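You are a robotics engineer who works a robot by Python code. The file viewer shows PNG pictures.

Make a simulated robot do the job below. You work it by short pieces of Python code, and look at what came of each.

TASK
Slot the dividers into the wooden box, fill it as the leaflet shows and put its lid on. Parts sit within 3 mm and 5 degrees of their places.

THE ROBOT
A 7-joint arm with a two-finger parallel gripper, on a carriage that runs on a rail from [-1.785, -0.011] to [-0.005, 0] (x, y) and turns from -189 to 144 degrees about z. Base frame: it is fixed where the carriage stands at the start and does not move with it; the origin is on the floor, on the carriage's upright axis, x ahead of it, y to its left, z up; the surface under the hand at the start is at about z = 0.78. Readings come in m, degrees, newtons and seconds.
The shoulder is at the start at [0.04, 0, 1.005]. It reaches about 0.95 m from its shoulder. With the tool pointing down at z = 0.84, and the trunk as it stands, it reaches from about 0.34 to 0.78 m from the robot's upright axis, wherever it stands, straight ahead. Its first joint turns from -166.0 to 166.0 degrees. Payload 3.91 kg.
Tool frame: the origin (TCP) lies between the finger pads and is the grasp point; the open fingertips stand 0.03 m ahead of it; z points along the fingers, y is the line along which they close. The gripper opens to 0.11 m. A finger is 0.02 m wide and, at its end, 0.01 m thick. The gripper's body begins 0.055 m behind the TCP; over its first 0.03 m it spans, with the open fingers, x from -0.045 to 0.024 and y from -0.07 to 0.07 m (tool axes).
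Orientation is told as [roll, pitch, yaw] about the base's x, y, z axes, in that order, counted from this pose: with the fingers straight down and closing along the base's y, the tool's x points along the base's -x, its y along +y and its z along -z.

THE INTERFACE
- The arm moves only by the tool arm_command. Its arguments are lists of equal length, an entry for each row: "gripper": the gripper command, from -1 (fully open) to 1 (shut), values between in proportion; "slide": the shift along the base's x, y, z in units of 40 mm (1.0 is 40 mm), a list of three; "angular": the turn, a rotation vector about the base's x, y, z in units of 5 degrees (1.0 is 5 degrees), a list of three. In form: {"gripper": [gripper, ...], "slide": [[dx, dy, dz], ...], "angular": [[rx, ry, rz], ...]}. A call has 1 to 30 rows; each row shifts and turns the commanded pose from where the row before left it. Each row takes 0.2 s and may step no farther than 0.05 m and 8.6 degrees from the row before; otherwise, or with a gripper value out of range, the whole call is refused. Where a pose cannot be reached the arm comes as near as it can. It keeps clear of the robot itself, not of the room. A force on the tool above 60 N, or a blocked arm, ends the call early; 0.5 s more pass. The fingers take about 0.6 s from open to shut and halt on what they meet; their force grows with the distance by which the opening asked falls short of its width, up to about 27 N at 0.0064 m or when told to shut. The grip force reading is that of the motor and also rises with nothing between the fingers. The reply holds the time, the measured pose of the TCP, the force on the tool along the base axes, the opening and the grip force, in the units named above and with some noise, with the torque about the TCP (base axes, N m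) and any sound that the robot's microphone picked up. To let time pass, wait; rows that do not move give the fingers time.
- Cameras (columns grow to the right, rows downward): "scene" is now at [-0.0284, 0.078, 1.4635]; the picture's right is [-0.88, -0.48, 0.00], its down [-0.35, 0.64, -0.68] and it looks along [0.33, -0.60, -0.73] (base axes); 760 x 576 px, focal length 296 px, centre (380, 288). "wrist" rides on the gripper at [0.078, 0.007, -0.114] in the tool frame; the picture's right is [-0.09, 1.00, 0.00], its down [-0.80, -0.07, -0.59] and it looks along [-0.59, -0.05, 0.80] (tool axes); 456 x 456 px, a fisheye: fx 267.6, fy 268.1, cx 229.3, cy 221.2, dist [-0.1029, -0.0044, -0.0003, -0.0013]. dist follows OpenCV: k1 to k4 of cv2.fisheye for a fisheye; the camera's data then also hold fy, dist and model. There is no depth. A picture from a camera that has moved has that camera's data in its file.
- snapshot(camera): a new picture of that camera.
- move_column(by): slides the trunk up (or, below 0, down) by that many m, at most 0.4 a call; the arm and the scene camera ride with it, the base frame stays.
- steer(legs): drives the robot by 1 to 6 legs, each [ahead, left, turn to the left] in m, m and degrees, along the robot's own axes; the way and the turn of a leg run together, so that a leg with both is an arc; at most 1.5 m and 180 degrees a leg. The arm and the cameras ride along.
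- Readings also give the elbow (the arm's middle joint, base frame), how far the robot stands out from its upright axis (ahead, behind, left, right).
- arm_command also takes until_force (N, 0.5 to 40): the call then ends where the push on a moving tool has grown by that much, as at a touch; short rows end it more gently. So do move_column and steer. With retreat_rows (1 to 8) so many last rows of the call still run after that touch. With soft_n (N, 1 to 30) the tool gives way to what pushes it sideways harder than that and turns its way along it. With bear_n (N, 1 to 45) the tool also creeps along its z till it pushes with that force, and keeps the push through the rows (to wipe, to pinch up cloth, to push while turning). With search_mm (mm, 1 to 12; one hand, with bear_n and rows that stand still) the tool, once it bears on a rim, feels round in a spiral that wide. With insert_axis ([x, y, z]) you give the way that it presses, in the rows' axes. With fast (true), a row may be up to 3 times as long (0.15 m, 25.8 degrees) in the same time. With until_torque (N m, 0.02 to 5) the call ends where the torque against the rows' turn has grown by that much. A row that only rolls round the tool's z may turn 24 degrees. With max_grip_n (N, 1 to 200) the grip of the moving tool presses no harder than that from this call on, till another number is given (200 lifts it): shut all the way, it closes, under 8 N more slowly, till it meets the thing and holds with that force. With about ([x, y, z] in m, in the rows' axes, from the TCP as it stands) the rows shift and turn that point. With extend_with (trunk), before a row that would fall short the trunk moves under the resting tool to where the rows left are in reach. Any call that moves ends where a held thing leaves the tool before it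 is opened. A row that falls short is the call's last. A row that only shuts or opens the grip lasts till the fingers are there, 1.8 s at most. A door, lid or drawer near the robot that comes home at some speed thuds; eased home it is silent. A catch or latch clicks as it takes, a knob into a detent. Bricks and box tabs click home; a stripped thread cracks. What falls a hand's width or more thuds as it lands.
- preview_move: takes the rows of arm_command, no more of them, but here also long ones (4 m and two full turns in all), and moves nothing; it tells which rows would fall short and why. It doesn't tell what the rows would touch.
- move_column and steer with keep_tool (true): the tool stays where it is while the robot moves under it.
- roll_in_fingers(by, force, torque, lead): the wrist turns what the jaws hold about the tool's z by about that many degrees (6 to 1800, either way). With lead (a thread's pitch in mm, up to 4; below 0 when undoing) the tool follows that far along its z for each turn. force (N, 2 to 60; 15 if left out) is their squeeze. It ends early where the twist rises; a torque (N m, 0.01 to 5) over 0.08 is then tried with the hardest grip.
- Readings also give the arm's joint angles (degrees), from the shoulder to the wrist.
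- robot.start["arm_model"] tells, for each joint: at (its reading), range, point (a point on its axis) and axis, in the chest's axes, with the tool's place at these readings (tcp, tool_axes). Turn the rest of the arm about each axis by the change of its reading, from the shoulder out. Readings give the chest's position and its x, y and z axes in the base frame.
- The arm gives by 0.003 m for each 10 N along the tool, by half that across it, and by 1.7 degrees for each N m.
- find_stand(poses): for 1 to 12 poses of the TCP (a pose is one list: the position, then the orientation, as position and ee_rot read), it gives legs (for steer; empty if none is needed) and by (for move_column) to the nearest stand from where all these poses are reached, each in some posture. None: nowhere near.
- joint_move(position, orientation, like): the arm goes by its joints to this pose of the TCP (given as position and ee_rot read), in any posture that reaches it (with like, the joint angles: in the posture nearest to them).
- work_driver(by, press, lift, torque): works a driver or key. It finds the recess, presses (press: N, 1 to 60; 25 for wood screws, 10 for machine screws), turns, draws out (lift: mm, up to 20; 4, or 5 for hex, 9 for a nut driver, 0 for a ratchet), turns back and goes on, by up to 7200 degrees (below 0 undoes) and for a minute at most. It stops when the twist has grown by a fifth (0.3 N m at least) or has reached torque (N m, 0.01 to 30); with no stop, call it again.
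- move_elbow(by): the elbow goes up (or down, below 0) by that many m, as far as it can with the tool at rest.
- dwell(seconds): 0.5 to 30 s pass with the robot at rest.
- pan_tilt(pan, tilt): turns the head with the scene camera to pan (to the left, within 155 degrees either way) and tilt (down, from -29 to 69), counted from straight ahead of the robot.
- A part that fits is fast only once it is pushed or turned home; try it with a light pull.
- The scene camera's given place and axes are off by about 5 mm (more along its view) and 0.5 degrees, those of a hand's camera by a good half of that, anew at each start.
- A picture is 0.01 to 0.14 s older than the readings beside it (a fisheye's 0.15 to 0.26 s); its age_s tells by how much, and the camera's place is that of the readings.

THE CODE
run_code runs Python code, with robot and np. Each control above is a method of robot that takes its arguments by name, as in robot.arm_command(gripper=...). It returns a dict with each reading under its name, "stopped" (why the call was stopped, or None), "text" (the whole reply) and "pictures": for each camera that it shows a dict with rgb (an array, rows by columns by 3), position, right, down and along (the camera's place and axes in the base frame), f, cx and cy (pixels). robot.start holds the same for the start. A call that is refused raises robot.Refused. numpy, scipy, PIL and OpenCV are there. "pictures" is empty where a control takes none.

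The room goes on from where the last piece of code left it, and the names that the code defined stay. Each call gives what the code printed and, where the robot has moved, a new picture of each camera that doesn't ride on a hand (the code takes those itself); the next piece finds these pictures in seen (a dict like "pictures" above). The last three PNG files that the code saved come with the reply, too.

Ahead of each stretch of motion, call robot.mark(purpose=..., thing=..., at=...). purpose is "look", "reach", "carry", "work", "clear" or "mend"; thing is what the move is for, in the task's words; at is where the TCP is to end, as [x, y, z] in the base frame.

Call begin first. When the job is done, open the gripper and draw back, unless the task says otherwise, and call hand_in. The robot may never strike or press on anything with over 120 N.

Request:
begin()

```text
The code runs in /workdir/runs/start0.
clock: 0.0
position: [0.4035, -0.3918, 1.0414]
ee_rot: [0.0, 0.0, 0.0]
ft_force: [0.0, 0.2, -0.7]
wrist_torque: [-0.02, 0.0, -0.01]
finger_gap: 0.1099
grasp_force: 0.0
joint angles: [59.2, 24.0, 16.5, 87.5, -7.1, 69.5, -41.5]
elbow: [0.1458, -0.1549, 1.3395]
trunk travel left (down, up): [-0.45, 0.14]
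robot x, y, heading: [0.0015, -0.0028, -0.0]
stands out: [0.459, 1.995, 0.22, 0.462]
chest position: [0.0005, 0.0, 1.0054]
chest axes: [[1.0, 0.0, 0.0], [0.0, 1.0, 0.0], [0.0, 0.0, 1.0]]
head pan, tilt: [-61.4, 47.1]
at 0 s; pictures: scene
```

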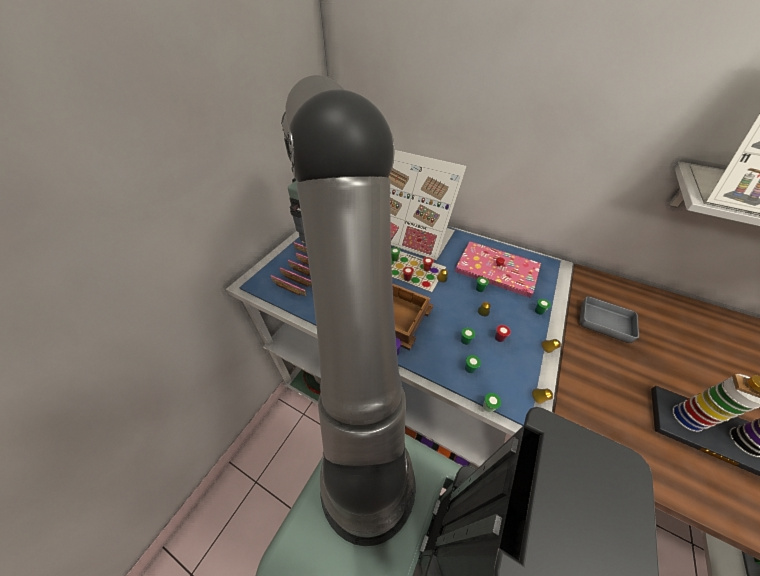

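```python
from PIL import Image
import cv2, json
print({k:v for k,v in robot.start.items() if k not in('pictures','text')})
s=robot.snapshot(camera='scene'); w=robot.snapshot(camera='wrist')
print(s['text']); 
ps=s['pictures']['scene']; pw=w['pictures']['wrist']
print({k:v for k,v in ps.items() if k!='rgb'}); print({k:v for k,v in pw.items() if k!='rgb'})
Image.fromarray(ps['rgb']).crop((220,130,580,440)).resize((1440,1240),Image.LANCZOS).save('s.png')
Image.fromarray(pw['rgb']).resize((1368,1368),Image.LANCZOS).save('w.png')
```

```text
{'stopped': None, 'clock': 0.0, 'position': [0.4035, -0.3918, 1.0414], 'ee_rot': [0.0, 0.0, 0.0], 'ft_force': [0.0, 0.2, -0.7], 'wrist_torque': [-0.02, 0.0, -0.01], 'finger_gap': 0.1099, 'grasp_force': 0.0, 'joint angles': [59.2, 24.0, 16.5, 87.5, -7.1, 69.5, -41.5], 'elbow': [0.1458, -0.1549, 1.3395], 'trunk travel left (down, up)': [-0.45, 0.14], 'robot x, y, heading': [0.0015, -0.0028, -0.0], 'stands out': [0.459, 1.995, 0.22, 0.462], 'chest position': [0.0005, 0.0, 1.0054], 'chest axes': [[1.0, 0.0, 0.0], [0.0, 1.0, 0.0], [0.0, 0.0, 1.0]], 'head pan, tilt': [-61.4, 47.1], 'arm_model': {'at': [59.16, 24.0, 16.47, 87.5, -7.09, 69.51, -41.53], 'range': [[-164.0, 164.0], [-84.0, 118.0], [-147.0, 147.0], [2.0, 147.0], [-164.0, 164.0], [-115.0, 115.0], [-172.0, 172.0]], 'point': [[0.04, 0.0, -0.16], [0.04, 0.0, 0.0], [0.0638, -0.0398, 0.1041], [0.1454, -0.1557, 0.3324], [0.2329, -0.2395, 0.3272], [0.4045, -0.3916, 0.2416], [0.4045, -0.3916, 0.1716]], 'axis': [[0.0, 0.0, -1.0], [0.8586, 0.5127, 0.0], [0.2086, -0.3493, 0.9135], [0.6906, 0.714, 0.1153], [0.7009, -0.6215, -0.3499], [0.6634, 0.7483, -0.0003], [0.0, -0.0004, -1.0]], 'slides': [False, False, False, False, False, False, False], 'tcp': [0.4045, -0.3917, 0.0366], 'tool_axes': [[-1.0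, 0.0004, 0.0], [0.0004, 1.0, -0.0004], [0.0, -0.0004, -1.0]]}}
taken
{'position': array([-0.0284,  0.078 ,  1.4635]), 'right': array([-0.8778, -0.4791,  0.    ]), 'down': array([-0.3511,  0.6433, -0.6804]), 'along': array([ 0.3259, -0.5972, -0.7329]), 'f': 295.6, 'cx': 380.0, 'cy': 288.0, 'age_s': 0.026}
{'position': array([ 0.3262, -0.3837,  1.1551]), 'right': array([0.0881, 0.9961, 0.0015]), 'down': array([ 0.8007, -0.0717,  0.5948]), 'along': array([ 0.5926, -0.0512, -0.8039]), 'f': 267.6, 'cx': 229.3, 'cy': 221.2, 'fy': 268.1, 'dist': array([-0.1029, -0.0044, -0.0003, -0.0013]), 'model': 'fisheye', 'age_s': 0.216}
at 0 s; pictures: s.png, w.png
```

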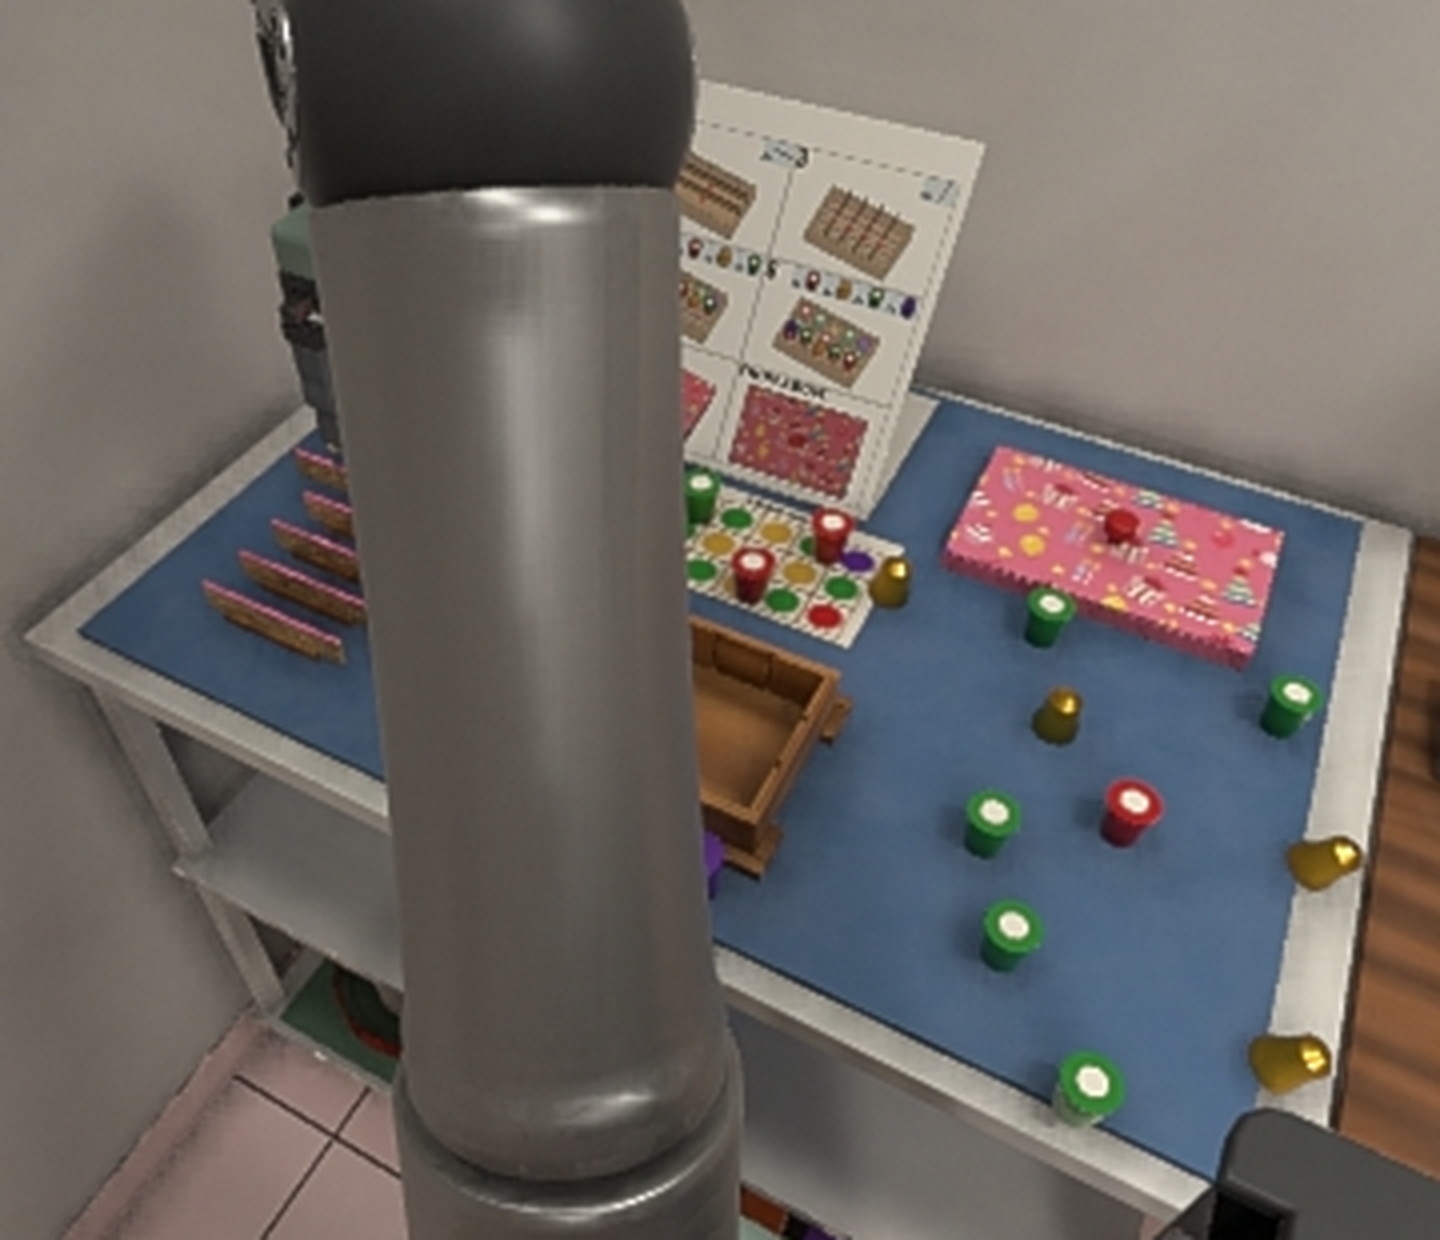

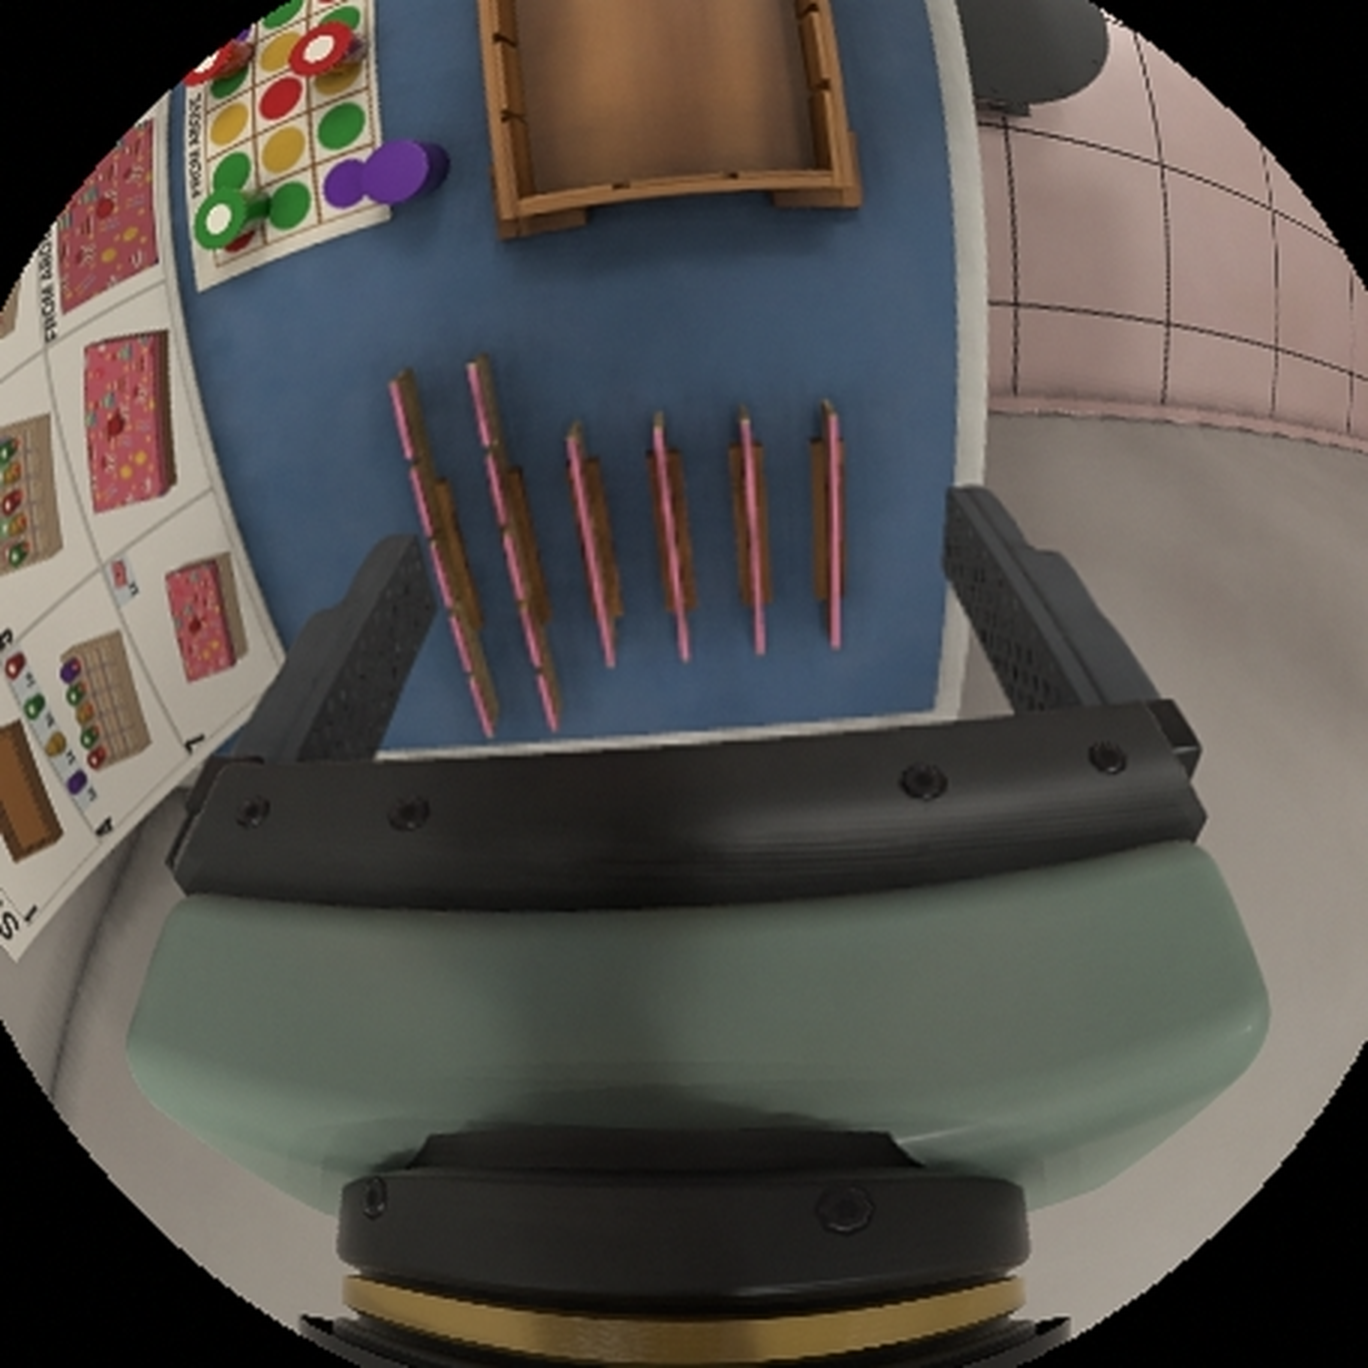

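```python
from scipy.spatial.transform import Rotation as Rot
from PIL import ImageDraw
def grab(cam,n=4):
    ims=[];ps=[]
    for i in range(n):
        p=robot.snapshot(camera=cam)['pictures'][cam]; ims.append(p['rgb'].astype(np.float32)); ps.append(p)
    q=dict(ps[-1]); q['rgb']=np.mean(ims,0)
    for k in('position','right','down','along'): q[k]=np.mean([np.array(p[k]) for p in ps],0)
    return q
def camR(p):
    M=np.array([p['right'],p['down'],p['along']],float); U,S,V=np.linalg.svd(M); return U@V
def proj(p,P):
    P=np.asarray(P,float); c=(P-p['position'])@camR(p).T
    if p.get('model')=='fisheye':
        r=np.hypot(c[...,0],c[...,1]); th=np.arctan2(r,c[...,2]); k=p['dist']
        d=th*(1+k[0]*th**2+k[1]*th**4+k[2]*th**6+k[3]*th**8); s=d/np.maximum(r,1e-12)
        u=p['cx']+p['f']*s*c[...,0]; v=p['cy']+p['fy']*s*c[...,1]
        bad=th>1.35
        u=np.where(bad,-1000,u)
        return np.stack([u,v],-1)
    z=np.maximum(c[...,2],1e-6)
    return np.stack([p['cx']+p['f']*c[...,0]/z,p['cy']+p['f']*c[...,1]/z],-1)
def ray(p,uv):
    uv=np.asarray(uv,float)
    if p.get('model')=='fisheye':
        x=(uv[...,0]-p['cx'])/p['f']; y=(uv[...,1]-p['cy'])/p['fy']; d=np.hypot(x,y); th=d.copy(); k=p['dist']
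        for i in range(20):
            f=th*(1+k[0]*th**2+k[1]*th**4+k[2]*th**6+k[3]*th**8)-d
            g=1+3*k[0]*th**2+5*k[1]*th**4+7*k[2]*th**6+9*k[3]*th**8
            th=th-f/g
        s=np.sin(th)/np.maximum(d,1e-12); c=np.stack([x*s,y*s,np.cos(th)],-1)
    else:
        c=np.stack([(uv[...,0]-p['cx'])/p['f'],(uv[...,1]-p['cy'])/p['f'],np.ones_like(uv[...,0])],-1); c=c/np.linalg.norm(c,axis=-1,keepdims=True)
    return c@camR(p)
def onz(p,uv,z):
    d=ray(p,uv); t=(z-p['position'][2])/d[...,2]; return p['position']+d*np.asarray(t)[...,None]
def tri(obs):
    A=np.zeros((3,3));b=np.zeros(3)
    for p,uv in obs:
        d=ray(p,uv); M=np.eye(3)-np.outer(d,d); A+=M; b+=M@p['position']
    X=np.linalg.solve(A,b); return X,[np.round(proj(p,X)-uv,2) for p,uv in obs]
def samp(p,P):
    uv=proj(p,P).astype(np.float32)
    return cv2.remap(np.asarray(p['rgb'],np.float32),uv[...,0],uv[...,1],cv2.INTER_CUBIC)
def ortho(p,z,x0,x1,y0,y1,res=0.0005,grid=0.05,name=None,gain=1.0,marks=()):
    # view as from the robot facing -y : image right = -x, image up = -y
    xs=np.arange(x1,x0,-res); ys=np.arange(y0,y1,res)
    X,Y=np.meshgrid(xs,ys); im=samp(p,np.stack([X,Y,np.full_like(X,z)],-1))
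    I=Image.fromarray(np.clip(im*gain,0,255).astype(np.uint8)); D=ImageDraw.Draw(I,'RGBA')
    if grid:
        for gx in np.arange(np.ceil(x0/grid),x1/grid)*grid:
            u=(x1-gx)/res; D.line([(u,0),(u,len(ys))],fill=(255,255,255,70)); D.text((u+2,2),'%.3f'%gx,fill=(255,255,0,255))
        for gy in np.arange(np.ceil(y0/grid),y1/grid)*grid:
            v=(gy-y0)/res; D.line([(0,v),(len(xs),v)],fill=(255,255,255,70)); D.text((2,v+2),'%.3f'%gy,fill=(255,255,0,255))
    for m in marks:
        u=(x1-m[0])/res; v=(m[1]-y0)/res; D.line([(u-6,v),(u+6,v)],fill=(0,255,255,255)); D.line([(u,v-6),(u,v+6)],fill=(0,255,255,255))
    if name: I.save(name)
    return I
def crop(p,box,k,name=None,gain=1.0,pts=None,lines=None,grid=10):
    x0,y0,x1,y1=box
    us=x0+np.arange(int((x1-x0)*k))/k; vs=y0+np.arange(int((y1-y0)*k))/k
    U,V=np.meshgrid(us.astype(np.float32),vs.astype(np.float32))
    im=cv2.remap(np.asarray(p['rgb'],np.float32),U,V,cv2.INTER_CUBIC)
    I=Image.fromarray(np.clip(im*gain,0,255).astype(np.uint8)); D=ImageDraw.Draw(I,'RGBA')
    if grid:
        for g in range(int(np.ceil(x0/grid))*grid,int(x1),grid):
            D.line([((g-x0)*k,0),((g-x0)*k,I.size[1])],fill=(255,255,255,40)); D.text(((g-x0)*k+2,2),str(g),fill=(255,255,0,255))
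        for g in range(int(np.ceil(y0/grid))*grid,int(y1),grid):
            D.line([(0,(g-y0)*k),(I.size[0],(g-y0)*k)],fill=(255,255,255,40)); D.text((2,(g-y0)*k+2),str(g),fill=(255,255,0,255))
    if pts is not None:
        for u,v in proj(p,np.array(pts)):
            u=(u-x0)*k;v=(v-y0)*k; D.line([(u-5,v),(u+5,v)],fill=(0,255,255,255)); D.line([(u,v-5),(u,v+5)],fill=(0,255,255,255))
    if lines is not None:
        for a,b in lines:
            q=proj(p,np.linspace(a,b,15)); D.line([((u-x0)*k,(v-y0)*k) for u,v in q],fill=(0,255,255,200))
    if name: I.save(name)
    return I
S0=grab('scene',8); W0=grab('wrist',8)
ortho(S0,0.78,-0.3,0.6,-0.8,-0.2,res=0.0007,name='s.png')
ortho(W0,0.78,0.0,0.6,-0.8,-0.2,res=0.0005,name='w.png')
crop(S0,(380,145,475,295),9,'l.png',grid=0)
```

```text
at 0 s; pictures: s.png, w.png, l.png
```

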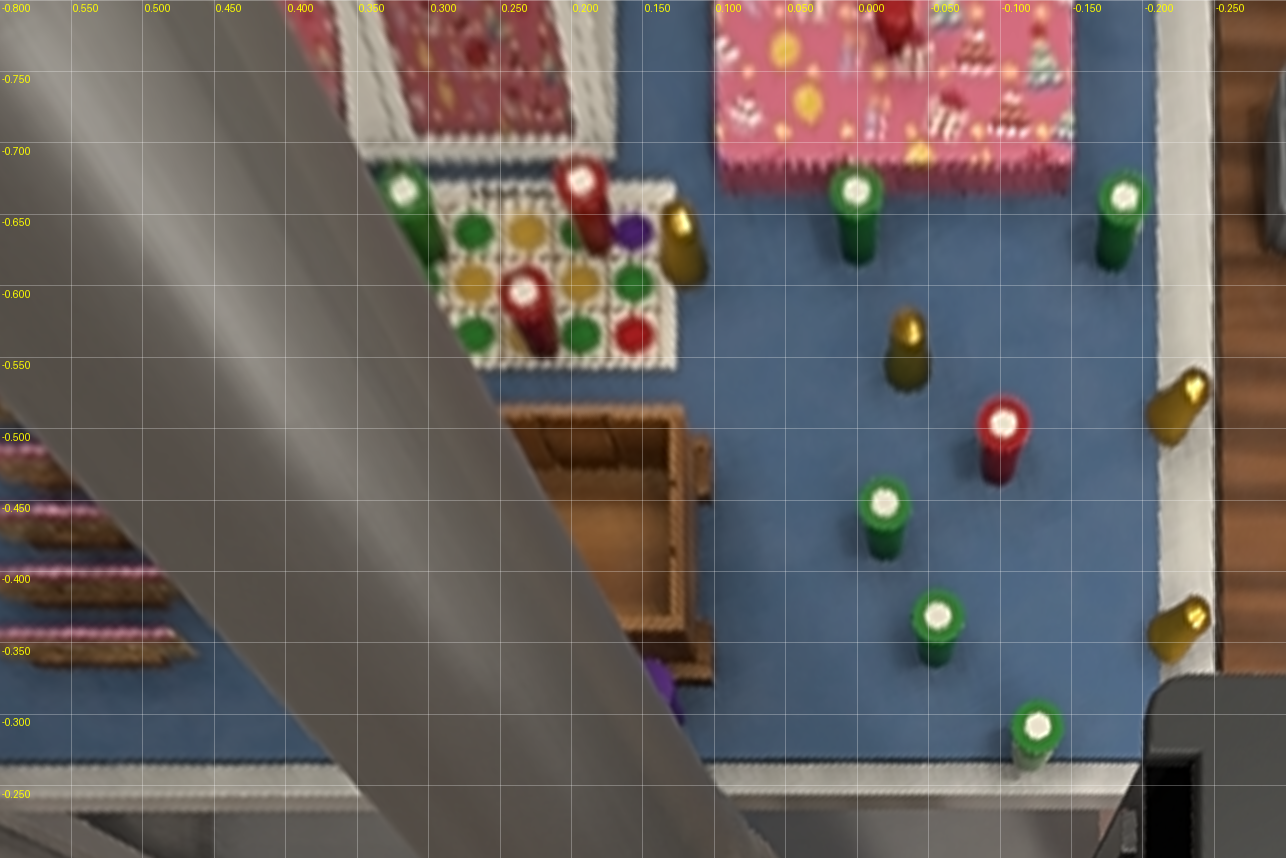

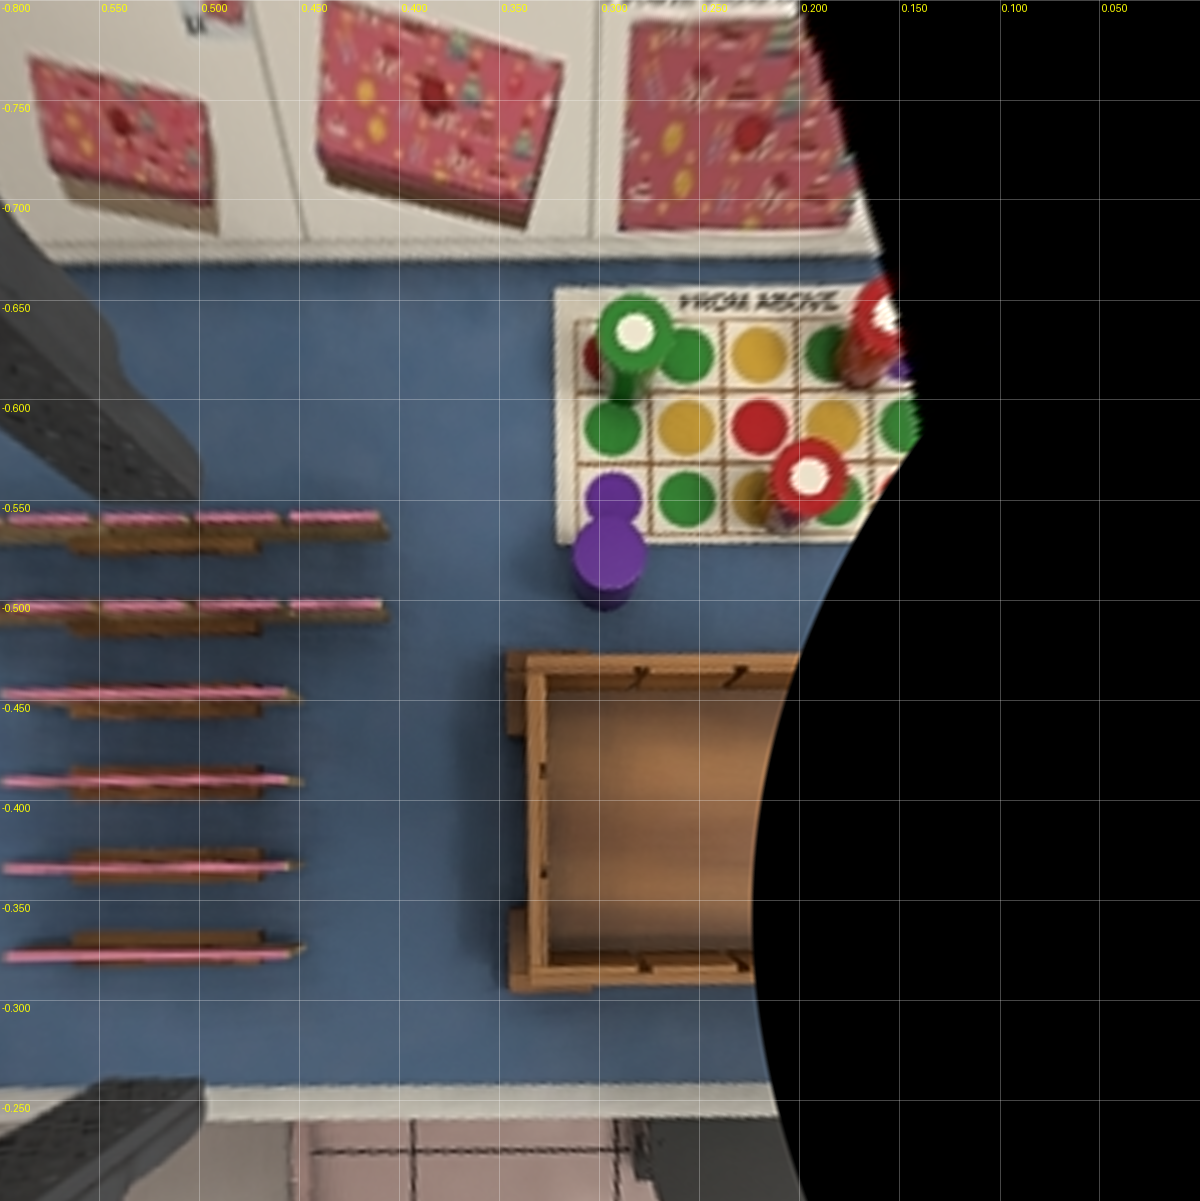

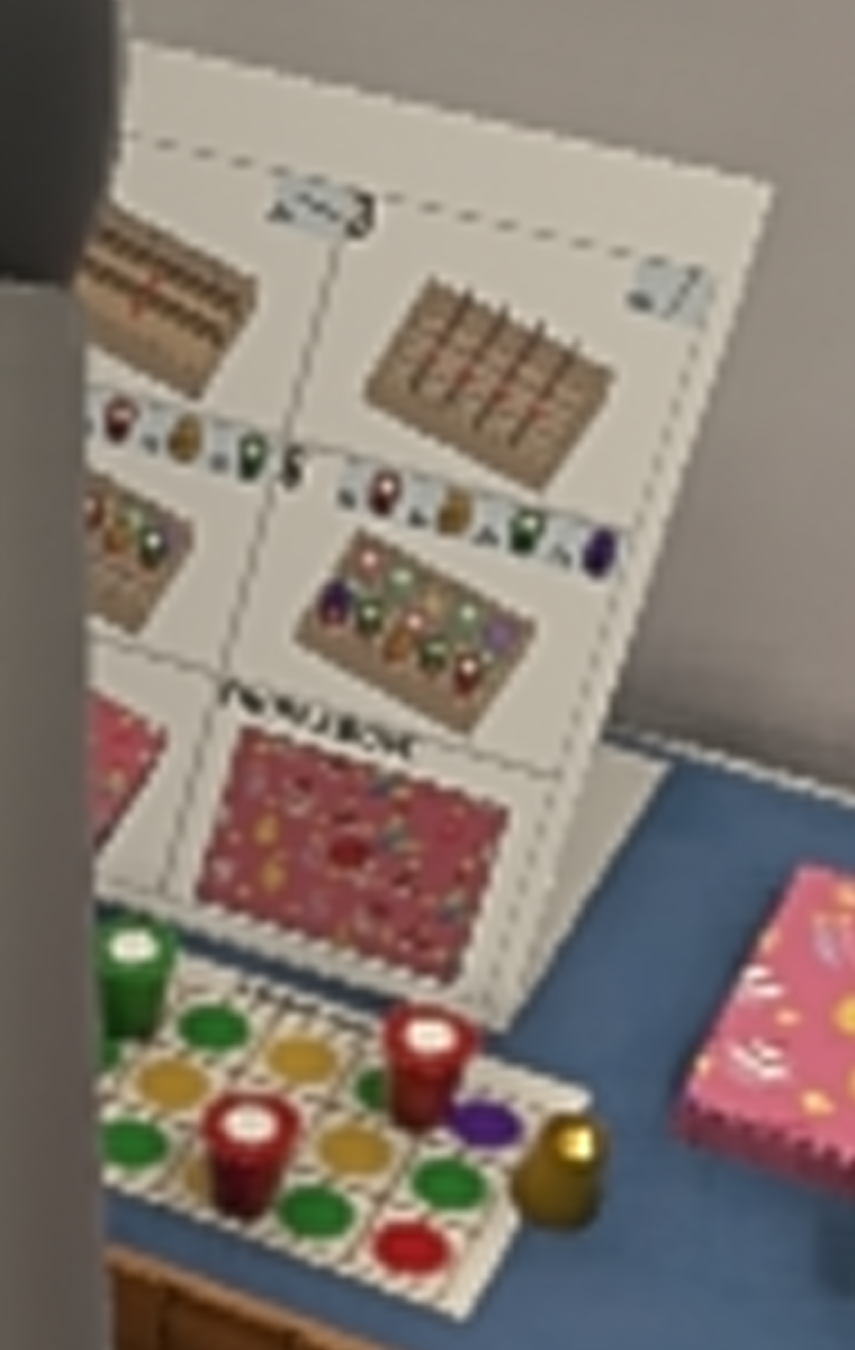

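```python
crop(W0,(115,105,300,255),7,'a.png',gain=1.3)
crop(W0,(50,0,300,110),6,'b.png',gain=1.3)
def view(p,target,up,fov,n=1000,name=None,gain=1.0):
    a=np.array(target,float)-p['position']; a/=np.linalg.norm(a); r=np.cross(a,up); r/=np.linalg.norm(r); d=np.cross(a,r)
    t=np.tan(np.radians(fov/2)); g=np.linspace(-t,t,n); U,V=np.meshgrid(g,g)
    P=p['position']+a+U[...,None]*r+V[...,None]*d
    I=Image.fromarray(np.clip(samp(p,P)*gain,0,255).astype(np.uint8))
    if name: I.save(name)
    return I
view(W0,(0.42,-0.72,0.89),np.array([0,0,1.]),65,1200,'c.png',1.15)
```

```text
at 0 s; pictures: a.png, b.png, c.png
```

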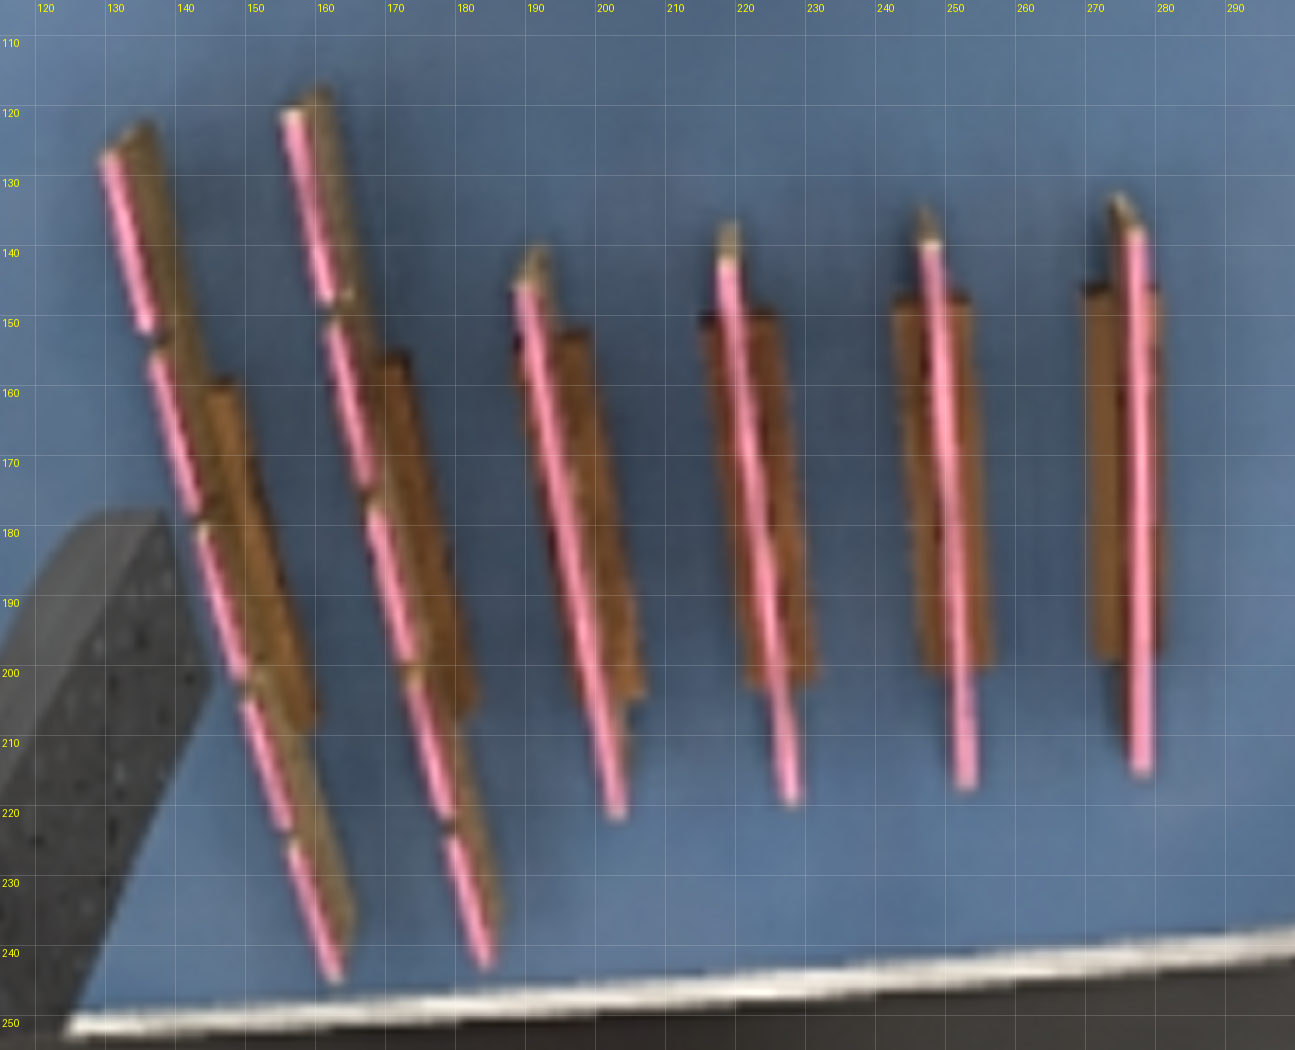

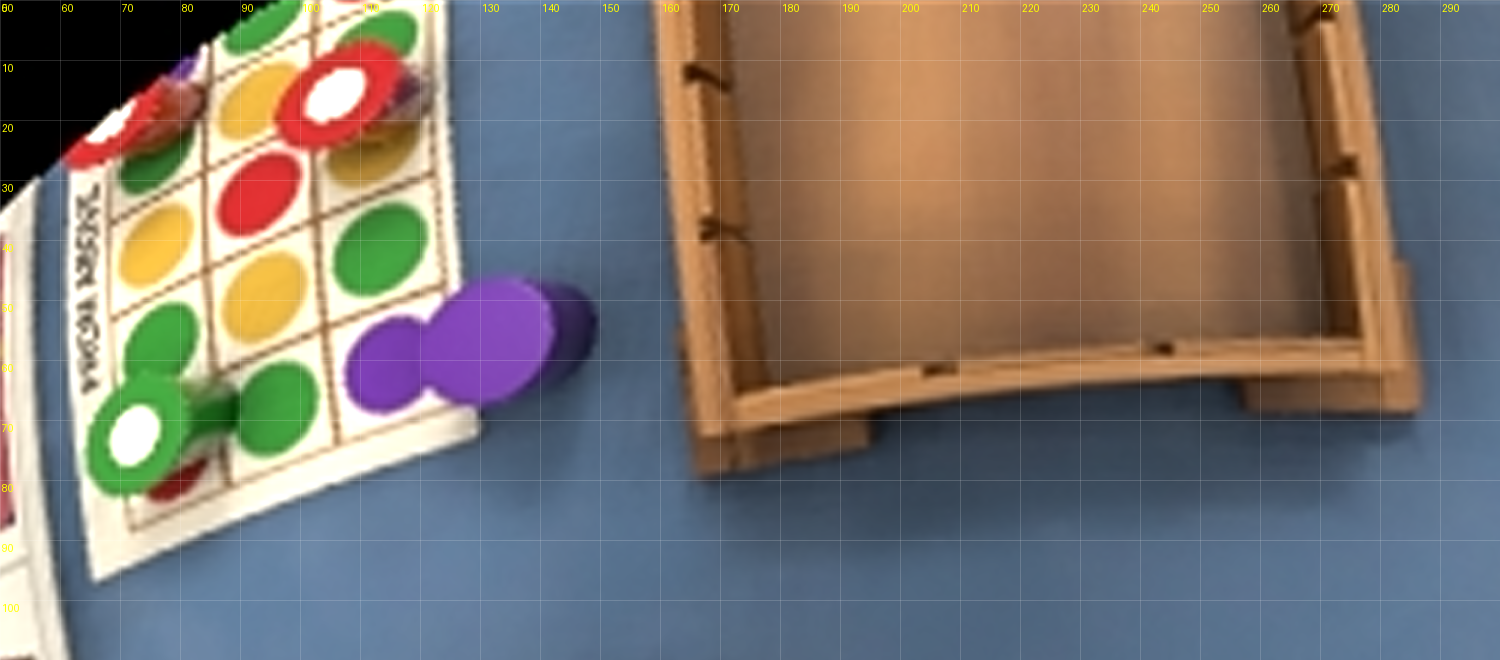

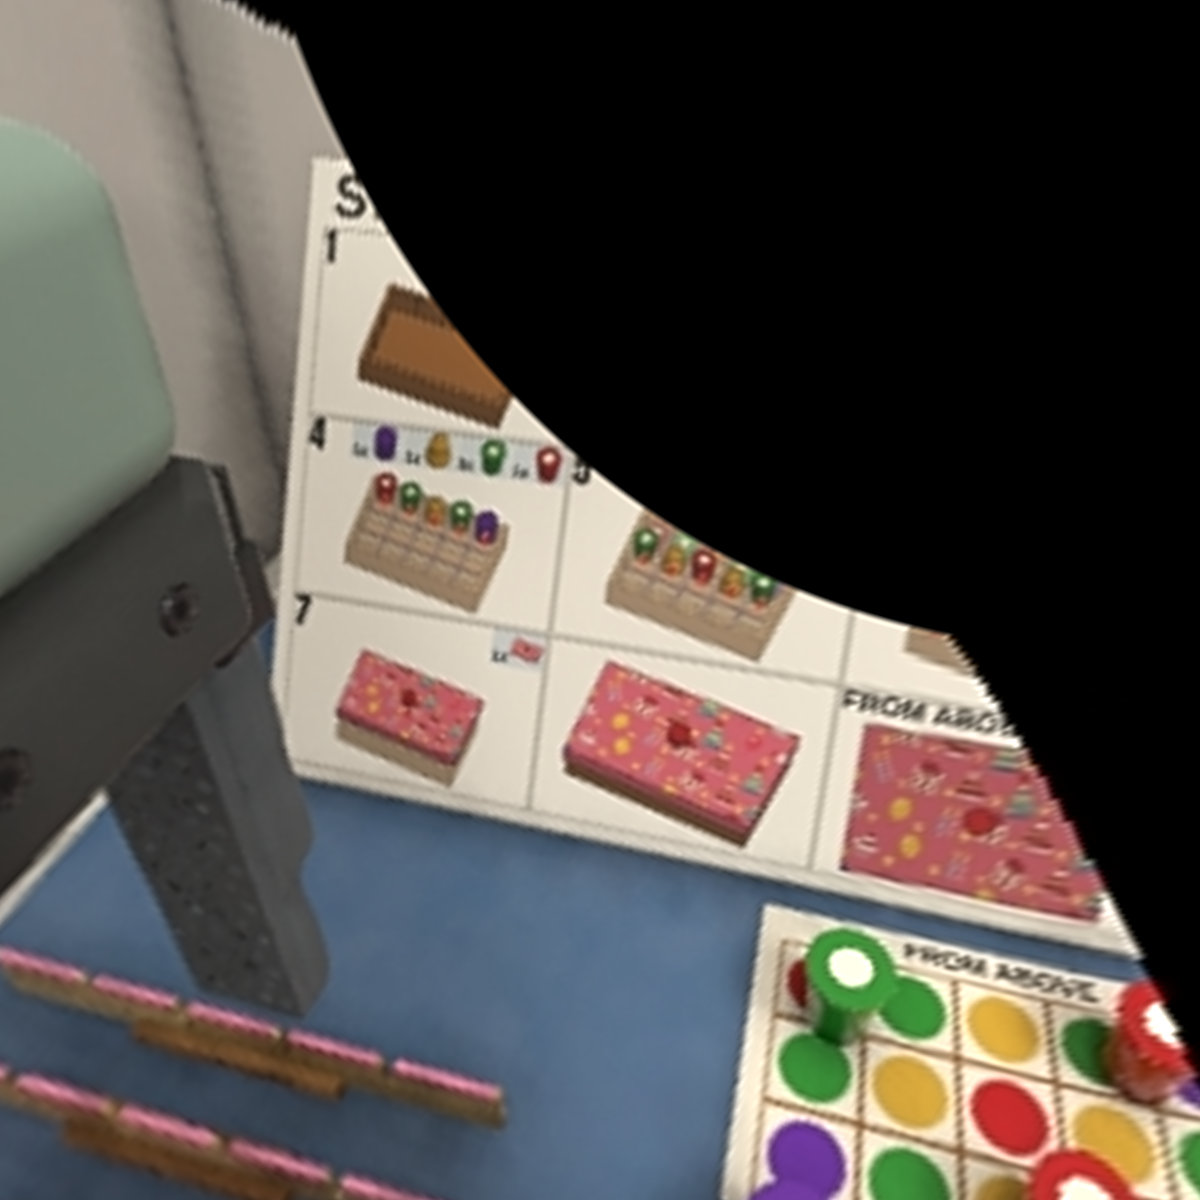

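```python
crop(S0,(260,232,320,302),16,'a.png',gain=1.2,grid=5)
crop(S0,(385,240,460,360),10,'b.png',gain=1.2,grid=5)
crop(S0,(445,235,570,420),7,'c.png',gain=1.2)
```

```text
at 0 s; pictures: a.png, b.png, c.png
```

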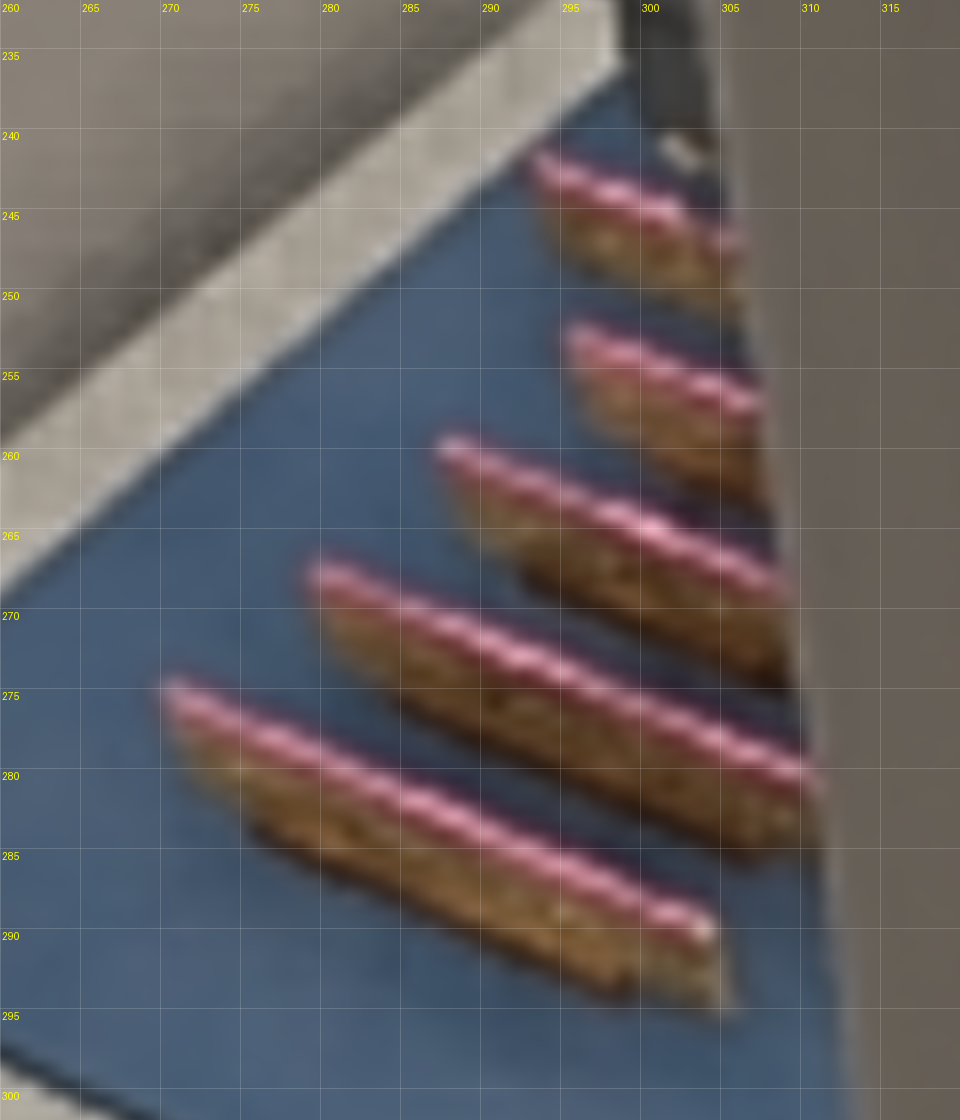

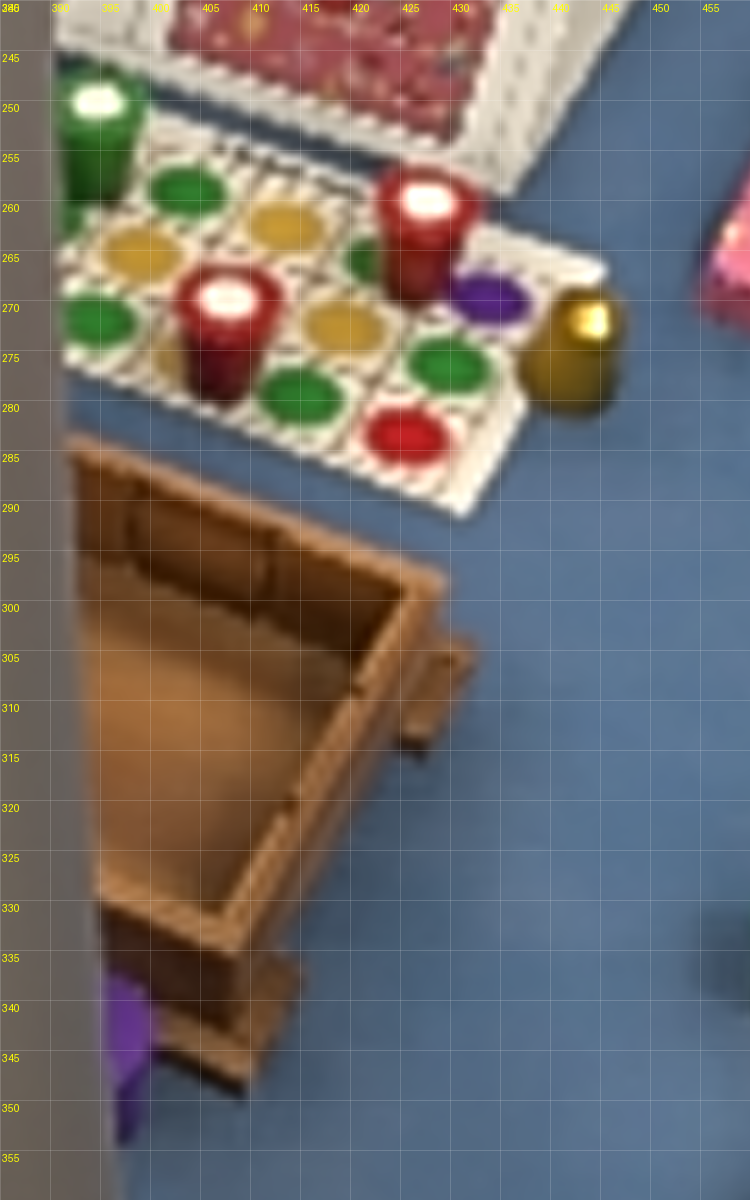

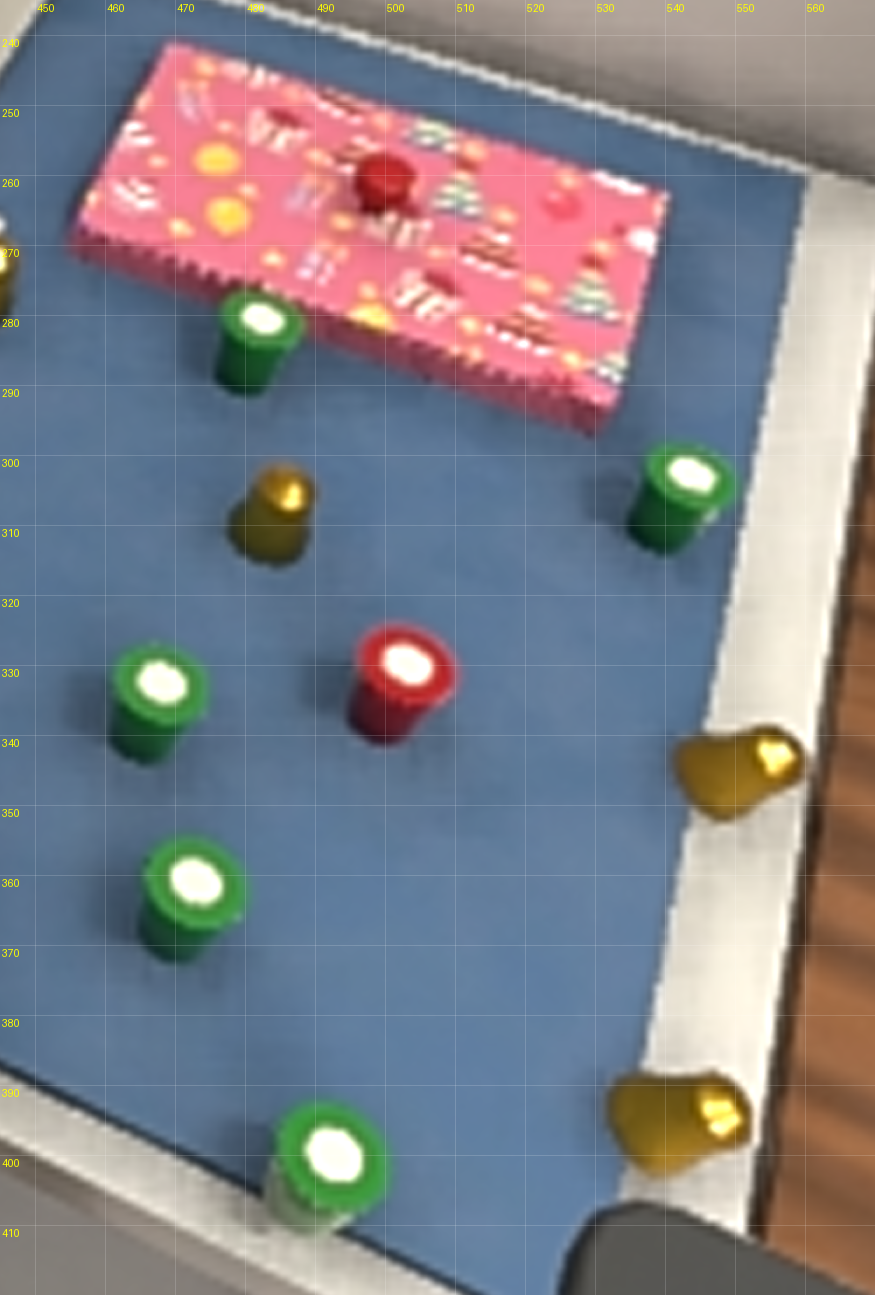

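```python
pairs={'s4near':((304,289.7),(277.2,137.6)),'s4far':((270.3,275),(278,215.7)),'s3far':((279.4,267.6),(253,217.6)),'s2far':((287.6,259.8),(228,220)),'s1far':((295.5,252.7),(203,222)),'l1far':((293.4,242),(184.5,243)),
'gtop':((394.7,255),(72.4,72.4)),'rtop':((407.6,270),(105.8,15.7)),'c12':((403.7,259.1),(76.7,57.3)),'c13':((413.5,262.7),(76,41)),'c22':((399.2,265.5),(94,49.4)),'c32':((394.8,272.1),(113.3,41.5)),'s4bot':((305.5,295),(275,133))}
for k,(a,b) in pairs.items():
    X,e=tri([(S0,np.array(a)),(W0,np.array(b))]); print(k,X.round(4),e)
def R_of(rpy): return Rot.from_euler('xyz',rpy,degrees=True)
import inspect
for P in [(0.515,-0.49,0.83),(0.22,-0.39,0.83),(-0.12,-0.27,0.84),(-0.22,-0.35,0.84),(0.13,-0.3,0.84),(-0.02,-0.74,0.84),(0.22,-0.345,0.84)]:
    d=(np.array(P)-np.array(robot.start['position']))/0.04
    r=robot.preview_move(gripper=[0],slide=[d.tolist()],angular=[[0,0,0]])
    print(P,r['text'])
```

```text
s4near [ 0.4425 -0.329   0.827 ] [array([1.2 , 0.32]), array([1.31, 2.32])]
s4far [ 0.5714 -0.3279  0.825 ] [array([1.36, 0.84]), array([0.85, 2.88])]
s3far [ 0.5709 -0.3671  0.8246] [array([1.1 , 0.66]), array([0.75, 2.39])]
s2far [ 0.5696 -0.4055  0.8279] [array([1.09, 0.63]), array([0.81, 2.4 ])]
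s1far [ 0.5685 -0.4438  0.8297] [array([1.06, 0.58]), array([0.85, 2.32])]
l1far [ 0.6058 -0.4799  0.8339] [array([1.16, 0.77]), array([0.78, 2.64])]
gtop [ 0.2879 -0.6074  0.8163] [array([ 0.49, -0.44]), array([1.19, 0.07])]
rtop [ 0.2133 -0.5378  0.8355] [array([-0.59,  0.48]), array([-1.38, -0.16])]
c12 [ 0.2594 -0.6102  0.8035] [array([-0.67,  0.58]), array([-1.53, -0.1 ])]
c13 [ 0.2246 -0.613   0.7998] [array([-0.71,  0.67]), array([-1.61, -0.02])]
c22 [ 0.2595 -0.5767  0.802 ] [array([-0.64,  0.48]), array([-1.41, -0.23])]
c32 [ 0.259  -0.5433  0.8008] [array([-0.69,  0.44]), array([-1.46, -0.38])]
s4bot [ 0.4426 -0.3285  0.8044] [array([0.98, 0.24]), array([1.05, 1.8 ])]
(0.515, -0.49, 0.83) every row is in reach
(0.22, -0.39, 0.83) every row is in reach
(-0.12, -0.27, 0.84) every row is in reach
(-0.22, -0.35, 0.84) every row is in reach
(0.13, -0.3, 0.84) every row is in reach
(-0.02, -0.74, 0.84) every row is in reach
(0.22, -0.345, 0.84) every row is in reach
at 0 s; pictures: scene
```

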